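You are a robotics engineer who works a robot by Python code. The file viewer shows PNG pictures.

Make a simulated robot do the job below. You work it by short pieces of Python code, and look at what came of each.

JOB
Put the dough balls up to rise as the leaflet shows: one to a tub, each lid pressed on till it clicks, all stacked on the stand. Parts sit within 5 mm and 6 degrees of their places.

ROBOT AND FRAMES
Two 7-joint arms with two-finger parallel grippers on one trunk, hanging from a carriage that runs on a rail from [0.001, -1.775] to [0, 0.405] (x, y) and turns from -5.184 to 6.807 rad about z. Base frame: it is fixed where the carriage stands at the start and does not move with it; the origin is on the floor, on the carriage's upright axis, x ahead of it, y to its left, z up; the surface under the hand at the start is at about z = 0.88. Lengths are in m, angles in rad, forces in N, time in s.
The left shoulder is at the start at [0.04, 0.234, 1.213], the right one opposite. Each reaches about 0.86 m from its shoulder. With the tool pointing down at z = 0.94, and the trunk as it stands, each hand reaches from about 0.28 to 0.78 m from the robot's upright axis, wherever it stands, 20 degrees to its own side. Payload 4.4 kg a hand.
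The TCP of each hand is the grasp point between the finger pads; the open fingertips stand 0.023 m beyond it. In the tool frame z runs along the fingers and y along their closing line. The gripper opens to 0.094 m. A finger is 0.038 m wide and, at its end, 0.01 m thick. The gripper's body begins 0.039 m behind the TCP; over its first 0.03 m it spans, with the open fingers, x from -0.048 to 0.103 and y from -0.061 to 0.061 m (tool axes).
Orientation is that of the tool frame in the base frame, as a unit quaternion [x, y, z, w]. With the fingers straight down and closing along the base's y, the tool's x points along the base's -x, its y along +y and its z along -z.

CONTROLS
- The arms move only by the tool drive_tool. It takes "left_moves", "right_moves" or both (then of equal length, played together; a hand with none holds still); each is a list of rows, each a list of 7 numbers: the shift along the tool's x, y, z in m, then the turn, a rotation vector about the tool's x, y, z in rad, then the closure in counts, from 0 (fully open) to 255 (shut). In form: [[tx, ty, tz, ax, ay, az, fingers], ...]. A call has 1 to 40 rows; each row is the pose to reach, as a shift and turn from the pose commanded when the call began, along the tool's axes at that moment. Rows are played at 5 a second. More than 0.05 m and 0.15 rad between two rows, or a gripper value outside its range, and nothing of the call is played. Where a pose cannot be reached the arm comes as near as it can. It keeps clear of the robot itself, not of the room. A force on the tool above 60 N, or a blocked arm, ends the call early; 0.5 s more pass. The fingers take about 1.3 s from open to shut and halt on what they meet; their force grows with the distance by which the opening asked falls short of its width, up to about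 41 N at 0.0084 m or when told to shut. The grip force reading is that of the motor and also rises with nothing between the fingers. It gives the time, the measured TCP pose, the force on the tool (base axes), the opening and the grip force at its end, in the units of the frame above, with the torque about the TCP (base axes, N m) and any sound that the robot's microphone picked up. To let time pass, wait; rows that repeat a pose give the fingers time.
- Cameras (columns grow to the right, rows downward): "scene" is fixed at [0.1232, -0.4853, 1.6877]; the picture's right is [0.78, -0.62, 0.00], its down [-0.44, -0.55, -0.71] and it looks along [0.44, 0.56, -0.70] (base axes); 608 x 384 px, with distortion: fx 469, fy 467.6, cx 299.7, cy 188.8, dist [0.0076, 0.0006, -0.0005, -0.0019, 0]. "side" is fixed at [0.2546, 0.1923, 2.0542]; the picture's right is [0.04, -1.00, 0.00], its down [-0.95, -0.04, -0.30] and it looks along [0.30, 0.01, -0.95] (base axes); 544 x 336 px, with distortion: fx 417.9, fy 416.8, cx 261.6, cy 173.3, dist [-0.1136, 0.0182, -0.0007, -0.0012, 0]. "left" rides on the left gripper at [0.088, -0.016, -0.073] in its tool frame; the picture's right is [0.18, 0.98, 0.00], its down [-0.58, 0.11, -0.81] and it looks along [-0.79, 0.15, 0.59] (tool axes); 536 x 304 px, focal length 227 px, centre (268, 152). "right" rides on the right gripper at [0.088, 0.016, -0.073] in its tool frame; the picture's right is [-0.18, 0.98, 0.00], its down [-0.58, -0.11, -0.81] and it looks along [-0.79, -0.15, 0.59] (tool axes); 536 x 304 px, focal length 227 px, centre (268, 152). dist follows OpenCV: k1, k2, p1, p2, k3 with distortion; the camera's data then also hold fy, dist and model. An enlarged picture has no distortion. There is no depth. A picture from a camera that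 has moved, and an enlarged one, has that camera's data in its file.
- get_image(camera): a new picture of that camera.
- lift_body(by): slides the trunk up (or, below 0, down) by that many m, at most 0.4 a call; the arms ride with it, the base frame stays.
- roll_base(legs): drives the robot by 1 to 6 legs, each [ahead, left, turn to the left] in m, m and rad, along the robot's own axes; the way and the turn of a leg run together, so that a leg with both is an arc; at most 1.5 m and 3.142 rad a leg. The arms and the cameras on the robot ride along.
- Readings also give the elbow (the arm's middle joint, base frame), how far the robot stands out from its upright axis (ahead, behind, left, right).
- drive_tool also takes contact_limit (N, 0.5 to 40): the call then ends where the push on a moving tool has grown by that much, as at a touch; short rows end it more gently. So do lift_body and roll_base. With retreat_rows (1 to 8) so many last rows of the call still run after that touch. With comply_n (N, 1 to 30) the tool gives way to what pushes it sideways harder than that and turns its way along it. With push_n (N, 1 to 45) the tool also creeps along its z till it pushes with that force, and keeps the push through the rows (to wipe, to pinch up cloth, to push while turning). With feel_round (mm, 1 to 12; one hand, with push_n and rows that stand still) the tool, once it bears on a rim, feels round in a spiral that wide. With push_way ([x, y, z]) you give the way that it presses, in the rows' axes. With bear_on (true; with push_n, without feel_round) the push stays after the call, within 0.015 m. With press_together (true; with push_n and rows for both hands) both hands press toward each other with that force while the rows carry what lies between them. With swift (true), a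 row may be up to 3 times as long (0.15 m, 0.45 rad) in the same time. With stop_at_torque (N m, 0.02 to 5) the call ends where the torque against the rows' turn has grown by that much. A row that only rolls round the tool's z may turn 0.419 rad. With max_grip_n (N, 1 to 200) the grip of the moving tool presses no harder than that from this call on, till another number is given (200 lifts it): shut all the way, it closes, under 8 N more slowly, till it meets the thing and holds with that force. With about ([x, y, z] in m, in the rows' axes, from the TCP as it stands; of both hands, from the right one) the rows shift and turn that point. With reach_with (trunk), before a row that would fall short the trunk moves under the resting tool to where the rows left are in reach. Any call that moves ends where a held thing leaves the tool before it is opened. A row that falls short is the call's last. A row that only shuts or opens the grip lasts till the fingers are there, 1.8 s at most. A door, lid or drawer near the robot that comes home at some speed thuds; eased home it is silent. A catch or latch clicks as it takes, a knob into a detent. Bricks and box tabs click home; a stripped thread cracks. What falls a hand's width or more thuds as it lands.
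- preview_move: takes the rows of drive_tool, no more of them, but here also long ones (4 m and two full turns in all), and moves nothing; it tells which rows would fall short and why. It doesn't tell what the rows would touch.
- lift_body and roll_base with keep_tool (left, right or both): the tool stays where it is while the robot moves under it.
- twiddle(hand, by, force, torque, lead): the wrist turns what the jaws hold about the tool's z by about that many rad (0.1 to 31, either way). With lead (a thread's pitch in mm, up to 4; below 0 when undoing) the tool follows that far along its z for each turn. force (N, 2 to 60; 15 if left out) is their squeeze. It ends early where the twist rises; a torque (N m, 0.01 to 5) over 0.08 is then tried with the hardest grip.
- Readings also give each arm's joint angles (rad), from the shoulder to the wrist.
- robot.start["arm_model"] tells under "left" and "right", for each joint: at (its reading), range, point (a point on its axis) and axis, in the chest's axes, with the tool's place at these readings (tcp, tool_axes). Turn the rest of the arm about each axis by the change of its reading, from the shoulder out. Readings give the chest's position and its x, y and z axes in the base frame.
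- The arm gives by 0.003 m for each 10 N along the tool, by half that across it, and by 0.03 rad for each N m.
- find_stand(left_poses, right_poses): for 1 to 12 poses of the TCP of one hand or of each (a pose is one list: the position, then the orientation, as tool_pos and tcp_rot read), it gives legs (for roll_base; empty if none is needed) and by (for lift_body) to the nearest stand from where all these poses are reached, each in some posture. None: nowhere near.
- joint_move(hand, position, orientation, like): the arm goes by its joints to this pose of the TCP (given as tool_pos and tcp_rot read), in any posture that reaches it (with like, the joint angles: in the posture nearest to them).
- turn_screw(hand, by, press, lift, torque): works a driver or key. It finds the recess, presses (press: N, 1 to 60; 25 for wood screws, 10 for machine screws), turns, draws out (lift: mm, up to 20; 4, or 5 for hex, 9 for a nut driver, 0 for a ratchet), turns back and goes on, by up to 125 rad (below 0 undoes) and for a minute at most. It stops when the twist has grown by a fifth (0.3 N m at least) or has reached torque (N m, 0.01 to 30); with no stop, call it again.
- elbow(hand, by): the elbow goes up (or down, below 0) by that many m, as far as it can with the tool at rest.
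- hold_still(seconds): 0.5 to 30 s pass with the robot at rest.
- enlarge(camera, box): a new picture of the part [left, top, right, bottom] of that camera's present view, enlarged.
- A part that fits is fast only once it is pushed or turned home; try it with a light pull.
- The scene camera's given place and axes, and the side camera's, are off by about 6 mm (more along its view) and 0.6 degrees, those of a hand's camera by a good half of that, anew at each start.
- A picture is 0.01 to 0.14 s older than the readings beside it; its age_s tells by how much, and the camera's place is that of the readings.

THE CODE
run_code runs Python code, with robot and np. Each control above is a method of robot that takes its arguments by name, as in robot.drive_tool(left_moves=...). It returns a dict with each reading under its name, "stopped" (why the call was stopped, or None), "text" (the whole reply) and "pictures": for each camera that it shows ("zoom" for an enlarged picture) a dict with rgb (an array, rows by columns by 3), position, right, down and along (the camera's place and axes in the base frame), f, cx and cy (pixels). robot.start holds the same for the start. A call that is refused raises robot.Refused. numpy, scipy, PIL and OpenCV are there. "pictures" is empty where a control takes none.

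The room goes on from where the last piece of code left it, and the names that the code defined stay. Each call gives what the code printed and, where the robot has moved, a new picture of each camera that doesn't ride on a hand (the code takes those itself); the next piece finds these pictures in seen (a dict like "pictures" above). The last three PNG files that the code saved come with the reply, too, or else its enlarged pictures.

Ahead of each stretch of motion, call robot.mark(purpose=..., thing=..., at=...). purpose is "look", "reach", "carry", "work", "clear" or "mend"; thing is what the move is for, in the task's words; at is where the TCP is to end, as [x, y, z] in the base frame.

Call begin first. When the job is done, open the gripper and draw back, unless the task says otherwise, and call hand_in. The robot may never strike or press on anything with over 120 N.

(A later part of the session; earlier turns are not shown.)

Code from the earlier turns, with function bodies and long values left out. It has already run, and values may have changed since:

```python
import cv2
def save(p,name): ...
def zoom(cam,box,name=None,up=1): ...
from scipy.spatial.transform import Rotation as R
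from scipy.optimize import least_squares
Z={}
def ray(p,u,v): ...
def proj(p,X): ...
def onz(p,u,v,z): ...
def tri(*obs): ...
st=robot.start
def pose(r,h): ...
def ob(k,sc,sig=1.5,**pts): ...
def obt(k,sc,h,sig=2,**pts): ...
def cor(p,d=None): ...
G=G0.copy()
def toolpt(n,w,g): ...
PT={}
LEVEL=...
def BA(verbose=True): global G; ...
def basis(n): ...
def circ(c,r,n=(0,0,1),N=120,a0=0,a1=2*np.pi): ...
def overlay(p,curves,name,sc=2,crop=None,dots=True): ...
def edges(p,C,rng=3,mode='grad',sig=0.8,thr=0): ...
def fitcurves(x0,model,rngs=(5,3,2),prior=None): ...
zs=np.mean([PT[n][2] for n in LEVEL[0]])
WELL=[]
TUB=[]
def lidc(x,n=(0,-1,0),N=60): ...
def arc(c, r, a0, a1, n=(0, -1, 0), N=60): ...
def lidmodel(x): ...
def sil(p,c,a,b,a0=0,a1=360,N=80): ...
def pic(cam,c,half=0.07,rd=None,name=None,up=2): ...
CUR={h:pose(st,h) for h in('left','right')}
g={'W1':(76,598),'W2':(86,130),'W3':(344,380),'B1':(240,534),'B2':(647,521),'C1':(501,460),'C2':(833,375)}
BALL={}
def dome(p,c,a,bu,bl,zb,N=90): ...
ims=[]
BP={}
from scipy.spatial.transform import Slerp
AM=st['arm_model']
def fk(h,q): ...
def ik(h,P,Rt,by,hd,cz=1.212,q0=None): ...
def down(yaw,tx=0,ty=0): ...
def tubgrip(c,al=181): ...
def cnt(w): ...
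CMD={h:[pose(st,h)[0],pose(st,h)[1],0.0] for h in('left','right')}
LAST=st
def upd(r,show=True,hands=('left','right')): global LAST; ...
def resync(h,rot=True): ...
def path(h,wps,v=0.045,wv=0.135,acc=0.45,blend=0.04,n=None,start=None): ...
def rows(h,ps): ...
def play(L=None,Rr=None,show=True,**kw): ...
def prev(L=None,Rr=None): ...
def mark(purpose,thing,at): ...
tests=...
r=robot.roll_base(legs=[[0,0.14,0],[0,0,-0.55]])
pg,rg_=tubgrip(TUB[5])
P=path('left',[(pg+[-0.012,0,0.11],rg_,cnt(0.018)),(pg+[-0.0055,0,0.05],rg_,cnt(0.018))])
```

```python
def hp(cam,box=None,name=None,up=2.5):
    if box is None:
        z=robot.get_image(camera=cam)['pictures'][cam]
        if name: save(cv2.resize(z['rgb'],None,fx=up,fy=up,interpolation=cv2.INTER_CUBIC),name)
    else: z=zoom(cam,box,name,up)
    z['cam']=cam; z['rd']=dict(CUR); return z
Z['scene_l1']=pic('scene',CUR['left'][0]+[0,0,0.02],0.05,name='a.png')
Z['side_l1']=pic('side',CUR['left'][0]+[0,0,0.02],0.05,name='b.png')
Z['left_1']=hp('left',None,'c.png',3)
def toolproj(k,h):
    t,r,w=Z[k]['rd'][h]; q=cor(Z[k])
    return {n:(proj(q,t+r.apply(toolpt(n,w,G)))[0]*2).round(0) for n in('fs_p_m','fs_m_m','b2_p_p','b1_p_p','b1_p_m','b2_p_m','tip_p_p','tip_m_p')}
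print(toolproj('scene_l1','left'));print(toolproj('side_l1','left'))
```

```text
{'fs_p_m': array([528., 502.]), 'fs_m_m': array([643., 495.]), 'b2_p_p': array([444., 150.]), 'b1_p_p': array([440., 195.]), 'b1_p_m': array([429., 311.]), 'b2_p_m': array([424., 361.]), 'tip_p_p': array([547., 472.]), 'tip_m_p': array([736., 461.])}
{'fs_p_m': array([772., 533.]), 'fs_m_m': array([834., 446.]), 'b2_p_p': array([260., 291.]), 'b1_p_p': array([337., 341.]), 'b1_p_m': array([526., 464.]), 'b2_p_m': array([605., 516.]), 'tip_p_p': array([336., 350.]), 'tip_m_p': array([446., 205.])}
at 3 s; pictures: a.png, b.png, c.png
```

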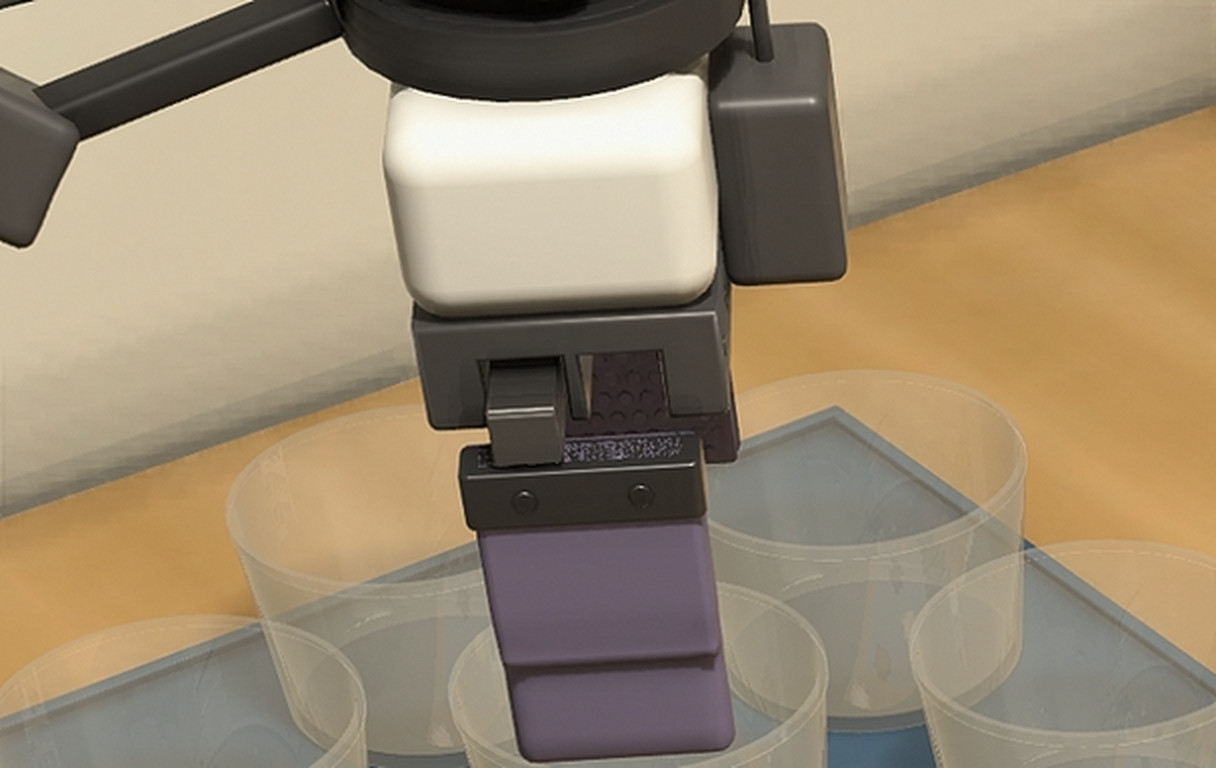

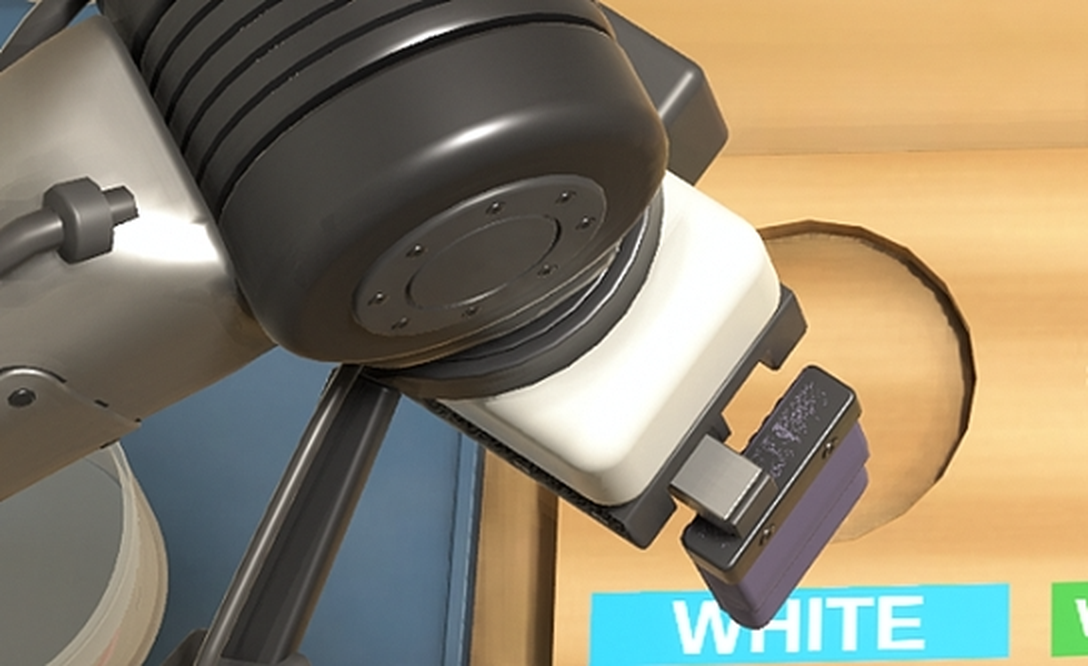

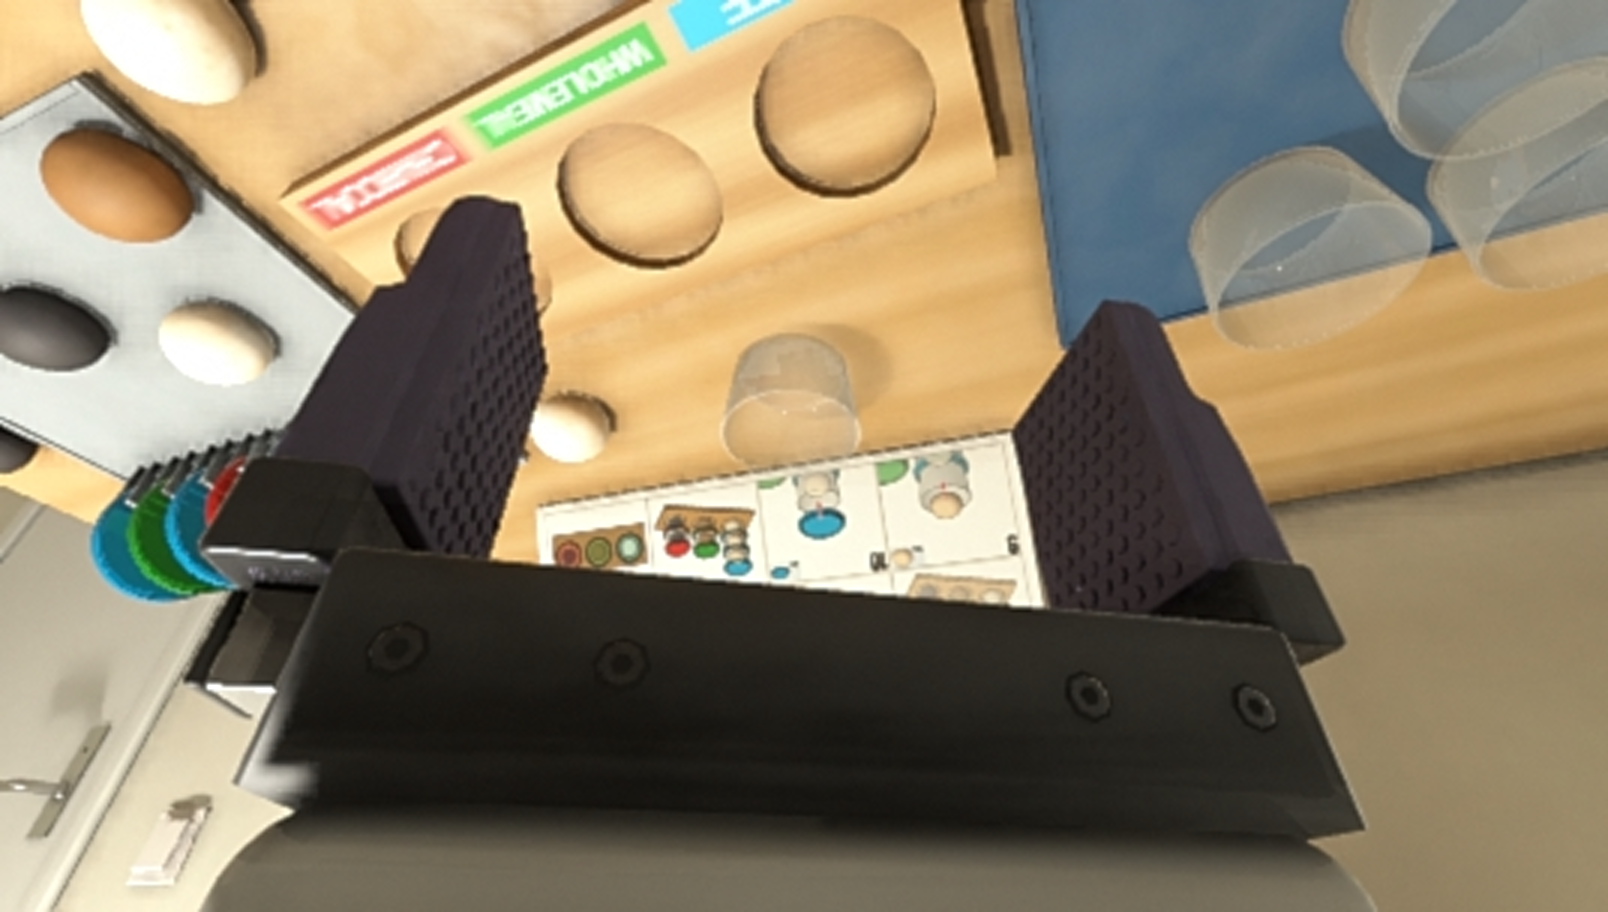

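```python
obt('scene_l1',2,'left',fs_p_m=(525,502),fs_m_m=(640,495))
obt('side_l1',2,'left',fs_p_m=(768,534),fs_m_m=(830,447))
ob('left_1',3,2.5,sNR=(279,198),sFL=(996,180),cNR=(298,207),cFR=(325,230),cNL=(443,129),cFL=(471,158),gNR=(464,117),gFR=(492,148),gNL=(646,25),gFL=(666,65),wNR=(668,11),wFR=(689,52),bFR=(1063,348),lBR=(537,509),lb10=(780,573),lpNL=(643,523),yNL=(77,75))
def refit():
    global zs
    BA(); zs=np.mean([PT[n][2] for n in LEVEL[0]]); print('stand top',zs)
    for i,w in enumerate(WELL):
        WELL[i],q=fitcurves(w,lambda x:[(Z[k],circ([x[0],x[1],zs],x[2]),'grad') for k in('side_stand','scene_stand')],rngs=(3,2,1.5)); print(WELL[i],q)
    for i,t in enumerate(TUB):
        ks=('side_tubs','scene_tubs') if i<6 else ('side_tub7','scene_tub7')
        TUB[i],q=fitcurves(t,lambda x:[(Z[k],circ(x[:3],x[3]),'ridge') for k in ks],rngs=(4,3,2)); print(TUB[i],q)
refit()
pg,rg_=tubgrip(TUB[5]); back=-rg_.apply([0,0,1])
mark('reach','tub',pg)
play(path('left',[(pg+back*0.11,rg_,cnt(0.018)),(pg+back*0.035,rg_,cnt(0.018))]))
def fingers(h,w=None,P=None):
    t,r,w0=CUR[h] if P is None else P; w=w0 if w is None else w; o=[]
    for s in(1,-1):
        c=np.array([[.019,w/2],[-.019,w/2],[-.019,w/2+.01],[.019,w/2+.01],[.019,w/2]])*[1,s]; pts=np.vstack([np.linspace(c[i],c[i+1],8) for i in range(4)])
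        o.append(t+r.apply(np.c_[pts,np.full(len(pts),0.023)]))
    return np.vstack(o)
Z['left_2']=hp('left'); cur=[circ(t[:3],t[3]) for t in TUB[:6]]
overlay(Z['left_2'],[np.vstack(cur),fingers('left')],'a.png',3)
Z['scene_l2']=pic('scene',CUR['left'][0],0.05); overlay(Z['scene_l2'],[np.vstack(cur),fingers('left')],'b.png',2);
```

```text
scene [ 0.0024  0.0021  0.0036 -0.0022 -0.0046 -0.0068]
side [-0.0019 -0.0031  0.001   0.0014 -0.0008  0.0022]
left [-0.0009 -0.0015  0.0032  0.0053  0.004  -0.0062]
right [ 0.0015 -0.0015  0.0004 -0.0052 -0.0001 -0.0022]
G [ 0.01    0.0156 -0.0336  0.0264  0.0216  0.0395 -0.0491  0.0183  0.0012  0.0227] rms 0.5090664454641778
[('left_f1', 'sFL', array([-1. ,  3.1]))]
sNL [0.5343 0.4316 0.8995] [0.0006 0.0007 0.0011]
sNR [0.5548 0.0888 0.8994] [0.0006 0.0005 0.0011]
sFL [0.6695 0.4397 0.8994] [0.0007 0.0007 0.0011]
sFR [0.6901 0.0963 0.8995] [0.0007 0.0006 0.0011]
bNL [0.4879 0.7965 0.887 ] [0.0008 0.0014 0.0013]
bFR [0.8177 0.4649 0.8871] [0.0011 0.0009 0.0013]
yNL [0.4801 0.0495 0.8883] [0.0007 0.0008 0.0014]
yNR [ 0.4806 -0.2903  0.8884] [0.0009 0.0007 0.0014]
p1 [0.696  0.0155 0.9257] [0.0008 0.0005 0.0013]
p14 [ 0.696  -0.2569  0.9256] [0.001  0.0007 0.0013]
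lBL [0.9025 0.4242 0.8825] [0.0014 0.001  0.0017]
lBR [0.8676 0.0044 0.8827] [0.0012 0.0007 0.0017]
lTR [ 1.0178 -0.0077  1.1432] [0.0015 0.0006 0.0017]
stand top 0.8995613146740754
[0.6135 0.3764 0.0421] (0.25, 240)
[0.6202 0.2645 0.0421] (0.25, 240)
[0.6269 0.1526 0.0421] (0.25, 240)
[0.5565 0.5708 0.9444 0.0449] (0.24, 235)
[0.5537 0.6832 0.9441 0.0449] (0.22, 217)
[0.6524 0.6297 0.944  0.0449] (0.23, 237)
[0.6496 0.742  0.9437 0.0449] (0.25, 207)
[0.7511 0.5761 0.944  0.045 ] (0.23, 225)
[0.7483 0.6884 0.9436 0.045 ] (0.23, 209)
[0.7851 0.2846 0.9363 0.0449] (0.24, 237)
t 5.8 stopped: None left joints allow a turn about the tool's z of: [1.222, -4.538]
  left [0.7009 0.688  0.9813] err [-0.6  0.4  0.9] [ 1.9  0.7 -0.4] w 0.018 grip 0.1 F [1.2, 0.2, -0.3] T [0.0, 0.01, 0.03] elb [0.3672, 0.6316, 1.2102]
at 6 s; pictures: scene, side, a.png, b.png
```

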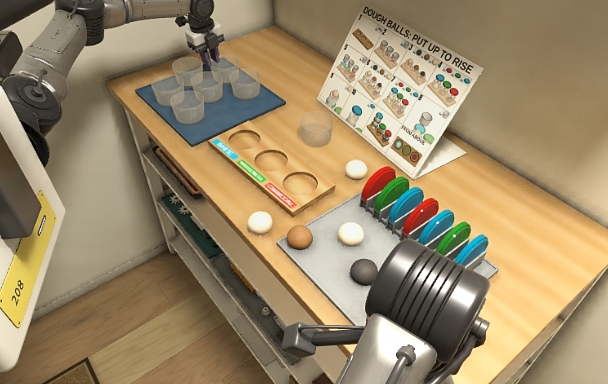

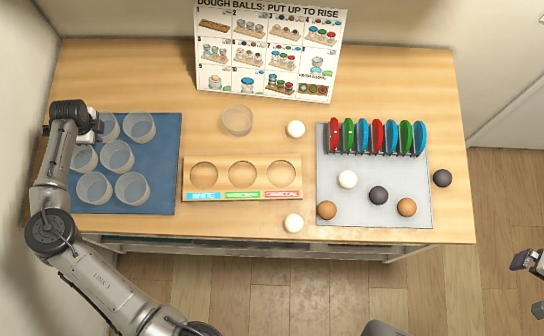

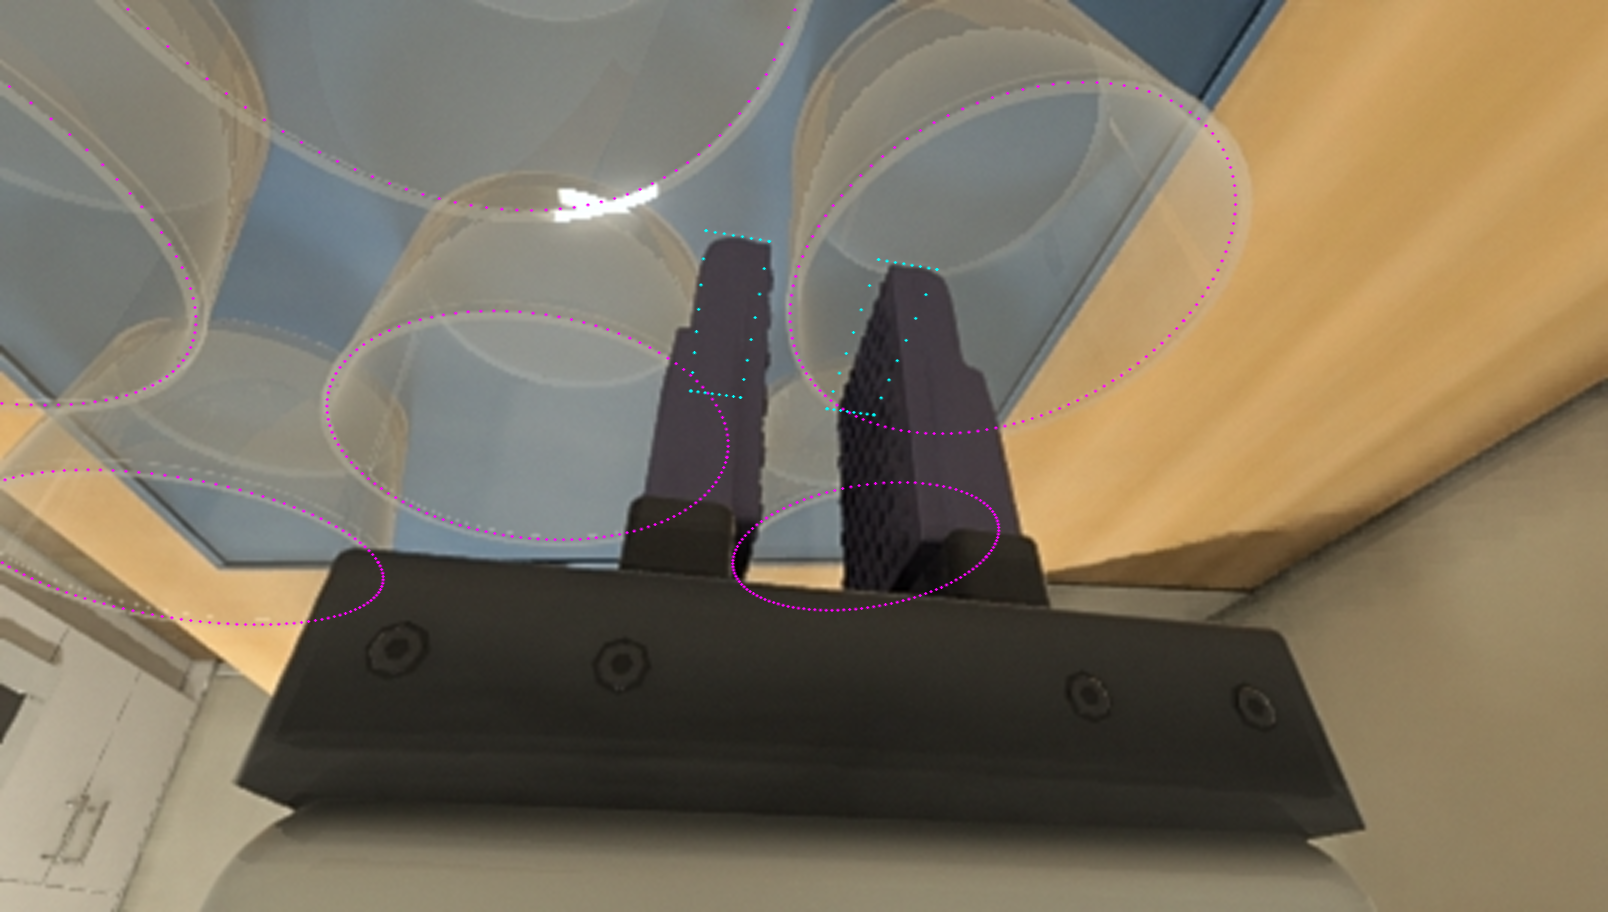

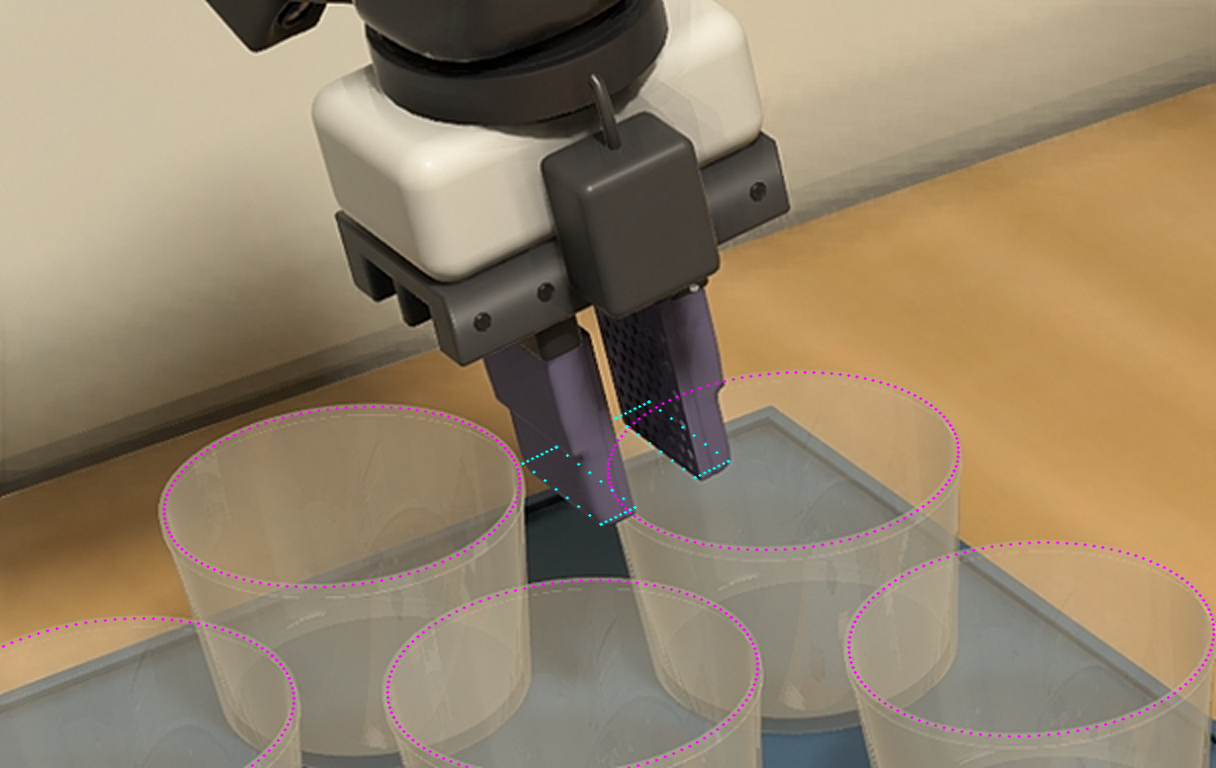

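```python
def bias(h): return CUR[h][0]-CMD[h][0]
b=bias('left')
P=path('left',[(pg-b,rg_,None,0.02)]); P.append((P[-1][0],P[-1][1],255))
play(P,max_grip_n=15)
z=hp('left'); overlay(z,[circ(TUB[5][:3],0.045),fingers('left')],'a.png',2.5);
```

```text
t 8.0 stopped: None left joints allow a turn about the tool's z of: [1.222, -4.538]
  left [0.706  0.6868 0.9452] err [ 0.1 -0.4  0.5] [0.2 2.1 5.2] w 0.0078 grip 29.1 F [0.6, -0.1, -0.6] T [0.05, -0.05, -0.02] elb [0.3818, 0.621, 1.1945]
at 8 s; pictures: scene, side, a.png
```

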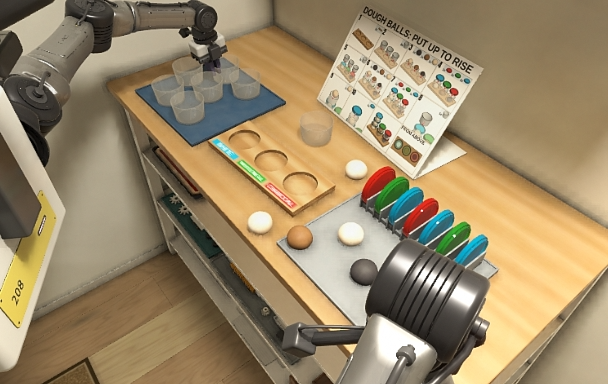

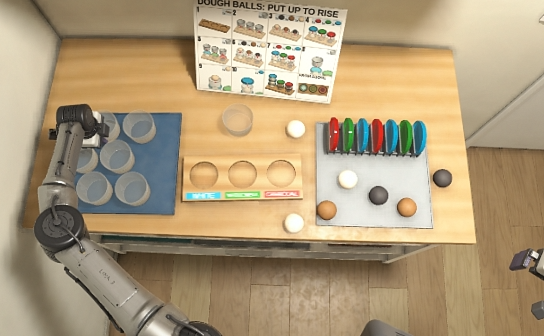

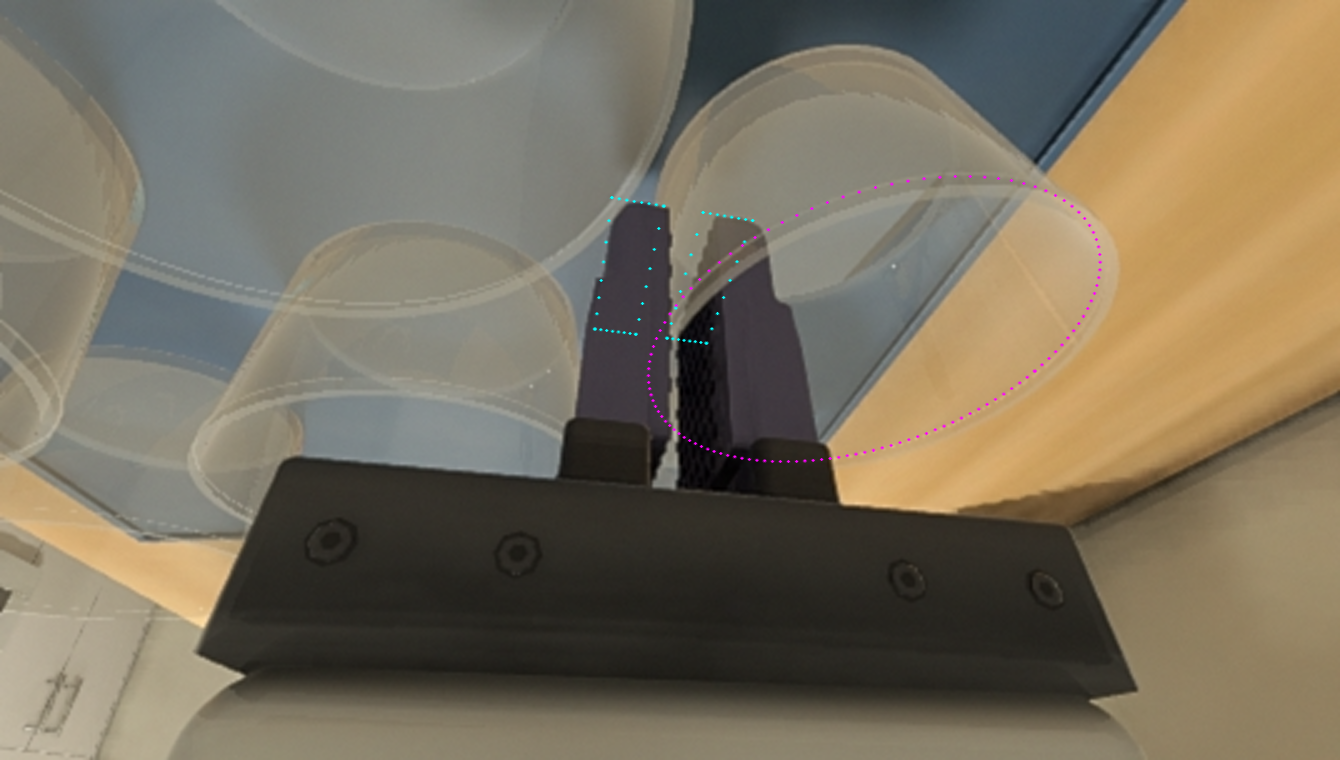

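```python
TH=0.0565
def tubfit(c0,n0=(0,0,1),cams=('left','scene','side'),show='a.png',half=0.06,rngs=(8,5,3,2),prior=[1,1,1,.02,.02],bottom=True):
    "rim centre and axis of a tub from fresh pictures"
    ps=[hp(c) if c in('left','right') else pic(c,np.array(c0)-[0,0,.02],half) for c in cams]
    def model(x):
        n=np.array([x[3],x[4],1]); n/=np.linalg.norm(n); o=[]
        for p in ps:
            o.append((p,circ(x[:3],0.045,n),'ridge'))
            if bottom:
                cb=x[:3]-n*TH; d=cor(p)['position']-cb; a,b=basis(n); t=np.arctan2(d@b,d@a)
                o.append((p,circ(cb,0.040,n,60,t-1.1,t+1.1),'grad'))
        return o
    n0=np.array(n0)/n0[2]
    x,q=fitcurves(np.r_[c0,n0[:2]],model,rngs=rngs,prior=prior); n=np.array([x[3],x[4],1]); n/=np.linalg.norm(n)
    if show:
        ims=[overlay(p,[circ(x[:3],.045,n,50),circ(x[:3]-n*TH,.040,n,50)],None,2) for p in ps]; ims=[cv2.resize(i,(900,int(900*i.shape[0]/i.shape[1])),interpolation=cv2.INTER_AREA) for i in ims]
        H=max(i.shape[0] for i in ims); ims=[np.pad(i,((0,H-i.shape[0]),(0,0),(0,0))) for i in ims]
        if len(ims)%2: ims.append(ims[0]*0)
        save(np.vstack([np.hstack(ims[i:i+2]) for i in range(0,len(ims),2)]),show)
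    print('tub rim',x[:3],'tilt deg',np.degrees(x[3:]).round(2),'foot',x[:3]-n*TH,q)
    return x[:3],n
def inhand(h,c,n): t,r,_=CUR[h]; return r.inv().apply(c-t),r.inv().apply(n)
def inworld(h,H): t,r,_=CUR[h]; return t+r.apply(H[0]),r.apply(H[1])
def align(r,nloc):
    "smallest turn of the pose r that stands the held thing's axis upright"
    n=r.apply(nloc); a=np.cross(n,[0,0,1]); return R.from_rotvec(a/max(np.linalg.norm(a),1e-9)*np.arcsin(np.linalg.norm(a)))*r
def tcpfor(H,c,r): r=align(r,H[1]); return np.array(c)-r.apply(H[0]),r
c,n=tubfit(TUB[5][:3]+[0.002,0,0],cams=('left','scene')); HT=inhand('left',c,n); print(HT)
```

```text
tub rim [0.7494 0.6881 0.9434] tilt deg [-0.47  1.02] foot [0.7499 0.6871 0.8869] (0.56, 242)
(array([0.0004, 0.043 , 0.0064]), array([ 0.0183,  0.0981, -0.995 ]))
at 8 s; pictures: a.png
```

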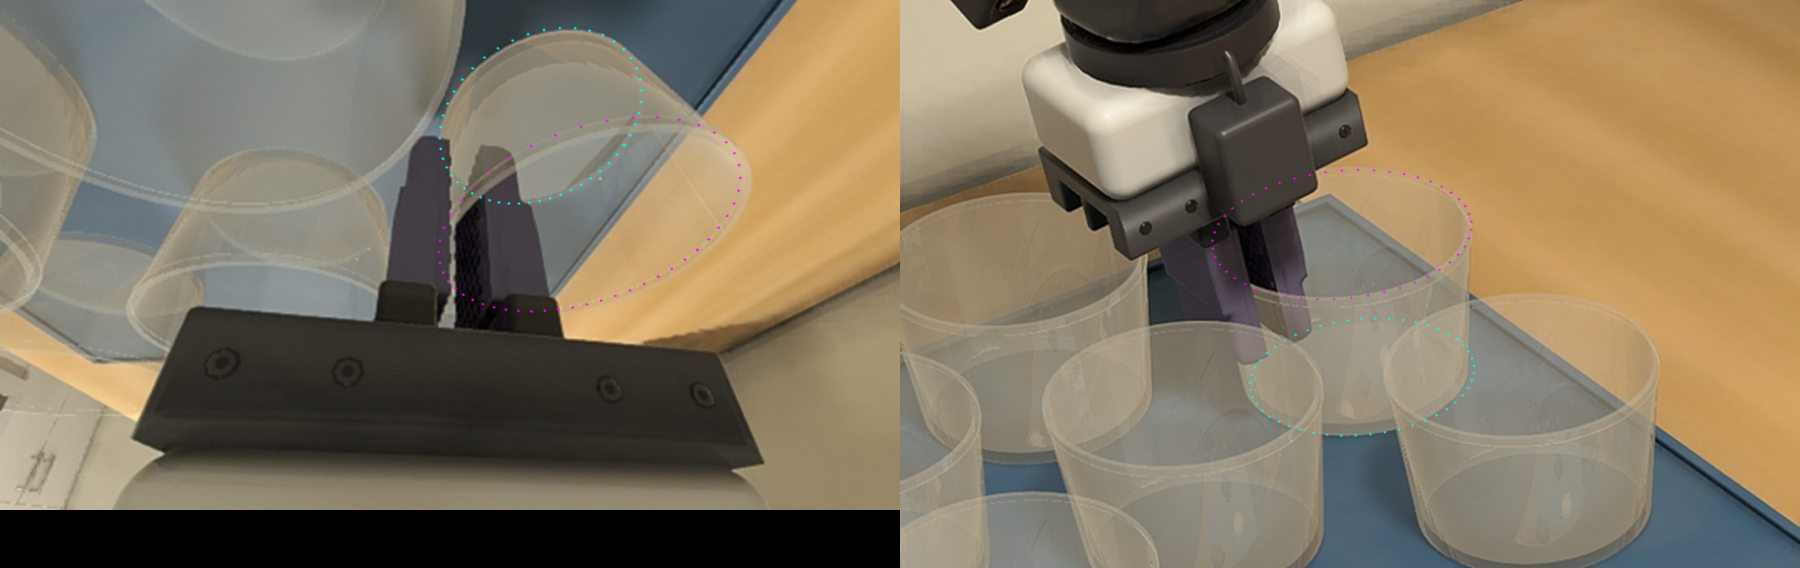

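```python
HT0=(np.array([0.0,0.044,0.006]),np.array([0,np.sin(np.radians(6.2)),-np.cos(np.radians(6.2))]))
W0=np.r_[WELL[0][:2],0.8895+TH]
pp,rp=tcpfor(HT0,W0,down(91,-6.2)); p0=CMD['left'][0]
mark('carry','tub',pp)
play(path('left',[(p0+[0,0,0.095],None,None,0.035),(pp+[0,0,0.085],rp,None),(pp+[0,0,0.018],rp,None,0.03)],blend=0.025))
c,n=tubfit(*inworld('left',HT0),cams=('scene','side'),rngs=(6,4,2)); HT=inhand('left',c,n); print(HT)
z=hp('left'); overlay(z,[circ(c,.045,n),circ(c-n*TH,.04,n),circ([*WELL[0][:2],zs],.042)],'b.png',2.5);
```

```text
t 11.4 stopped: None left joints allow a turn about the tool's z of: [2.443, -3.491]
  left [0.5697 0.3752 0.9659] err [ 0.6 -0.4  0.7] [1.6 3.5 5.3] w 0.0072 grip 27.8 F [-0.5, 0.2, -0.9] T [0.02, 0.04, 0.03] elb [0.3669, 0.6326, 1.2129]
tub rim [0.6107 0.3754 0.9669] tilt deg [ 0.43 -0.28] foot [0.6103 0.3757 0.9104] (0.35, 232)
(array([-0.0008,  0.0409,  0.0033]), array([-0.0035,  0.1118, -0.9937]))
at 11 s; pictures: scene, side, a.png, b.png
```

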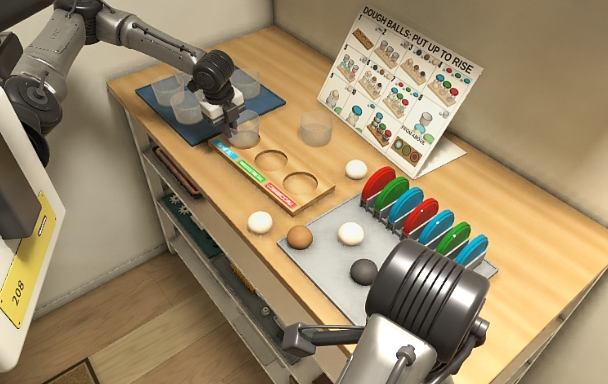

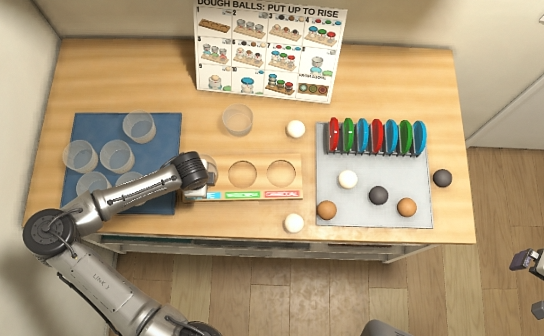

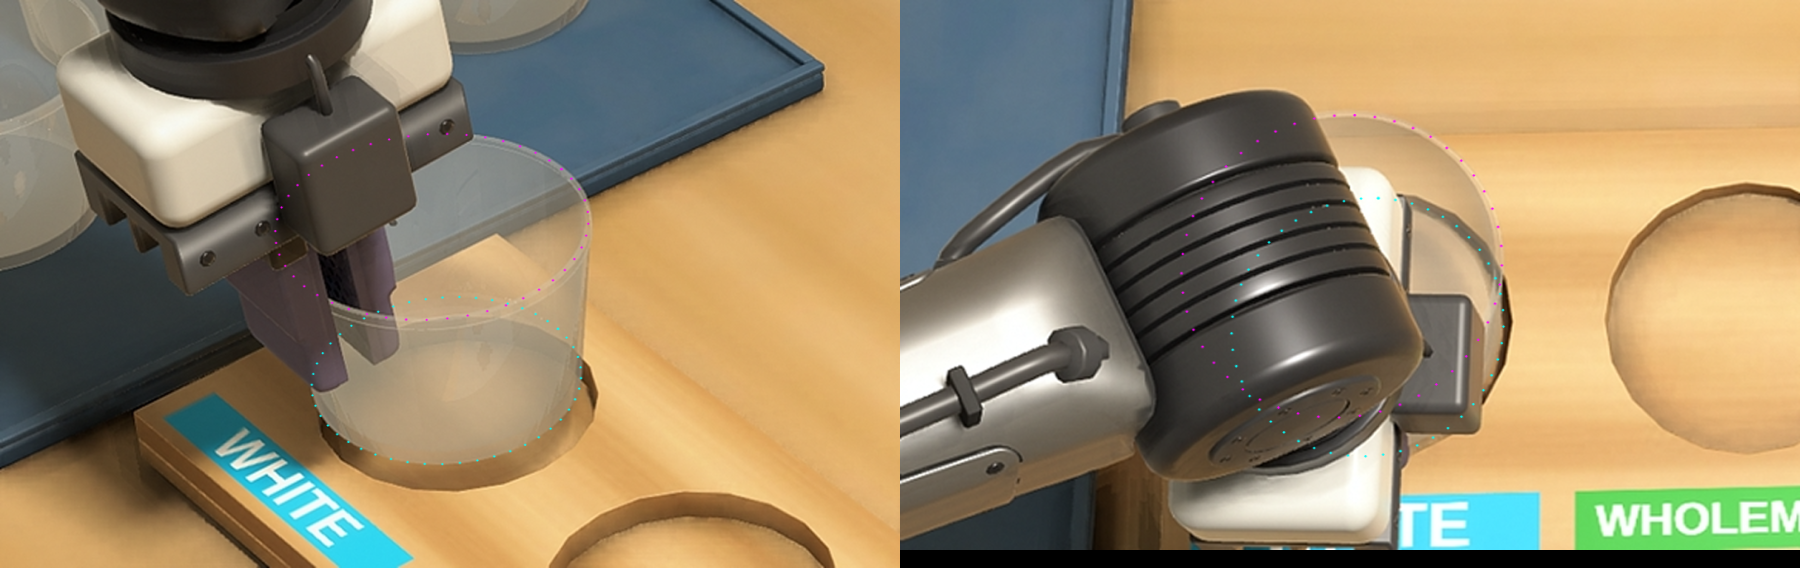

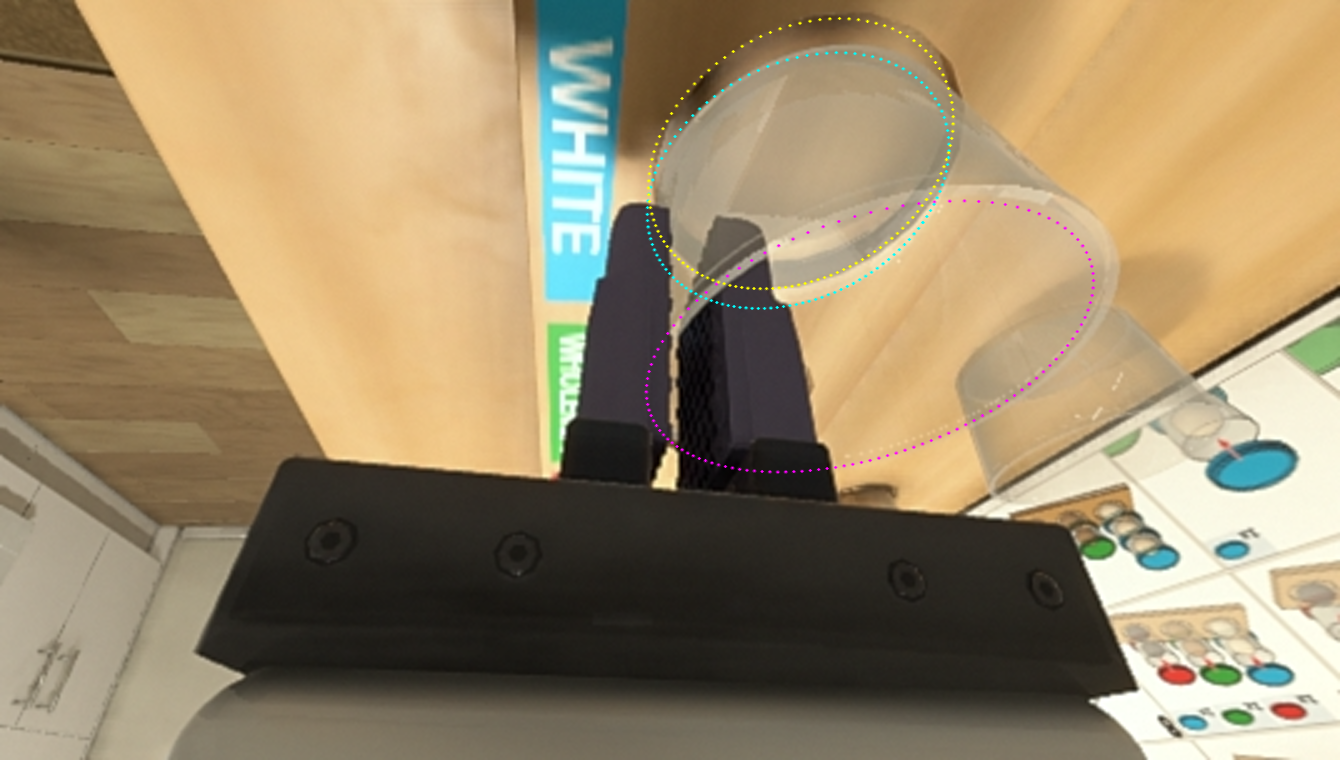

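```python
def screws(h,p):
    t,r,w=p['rd'][h]; names=['b%d_%s_%s'%(i,a,b) for i in(1,2) for a in'pm' for b in'pm']+['fs_%s_%s'%(a,b) for a in'pm' for b in'pm']
    return names,np.array([t+r.apply(toolpt(n,w,G)) for n in names])
Z['scene_l3']=pic('scene',CUR['left'][0]+[0,0,.03],0.05); nm,X=screws('left',Z['scene_l3'])
overlay(Z['scene_l3'],[X,fingers('left')],'a.png',2.5); print(dict(zip(nm,(proj(cor(Z['scene_l3']),X)*2.5).round(0).tolist())))
Z['left_3']=hp('left'); 
overlay(Z['left_3'],[np.array([PT[k] for k in PT])],'b.png',3)
print({k:(proj(cor(Z['left_3']),PT[k])[0]*3).round(0).tolist() for k in('wNR','wFR','gNL','gFL','lb10','lpNL')})
nm,X=screws('left',Z['scene_l2']); overlay(Z['scene_l2'],[X],'c.png',2);print(dict(zip(nm,(proj(cor(Z['scene_l2']),X)*2).round(0).tolist())))
```

```text
{'b1_p_p': [743.0, 264.0], 'b1_p_m': [524.0, 381.0], 'b1_m_p': [921.0, 408.0], 'b1_m_m': [699.0, 531.0], 'b2_p_p': [832.0, 216.0], 'b2_p_m': [432.0, 431.0], 'b2_m_p': [1011.0, 358.0], 'b2_m_m': [605.0, 583.0], 'fs_p_p': [803.0, 388.0], 'fs_p_m': [610.0, 494.0], 'fs_m_p': [870.0, 443.0], 'fs_m_m': [675.0, 550.0]}
{'wNR': [654.0, 359.0], 'wFR': [719.0, 361.0], 'gNL': [656.0, 385.0], 'gFL': [717.0, 387.0], 'lb10': [1472.0, 658.0], 'lpNL': [1196.0, 648.0]}
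{'b1_p_p': [579.0, 132.0], 'b1_p_m': [429.0, 202.0], 'b1_m_p': [692.0, 212.0], 'b1_m_m': [540.0, 284.0], 'b2_p_p': [640.0, 104.0], 'b2_p_m': [366.0, 231.0], 'b2_m_p': [754.0, 183.0], 'b2_m_m': [476.0, 315.0], 'fs_p_p': [638.0, 209.0], 'fs_p_m': [468.0, 289.0], 'fs_m_p': [680.0, 239.0], 'fs_m_m': [510.0, 320.0]}
at 11 s; pictures: a.png, b.png, c.png
```

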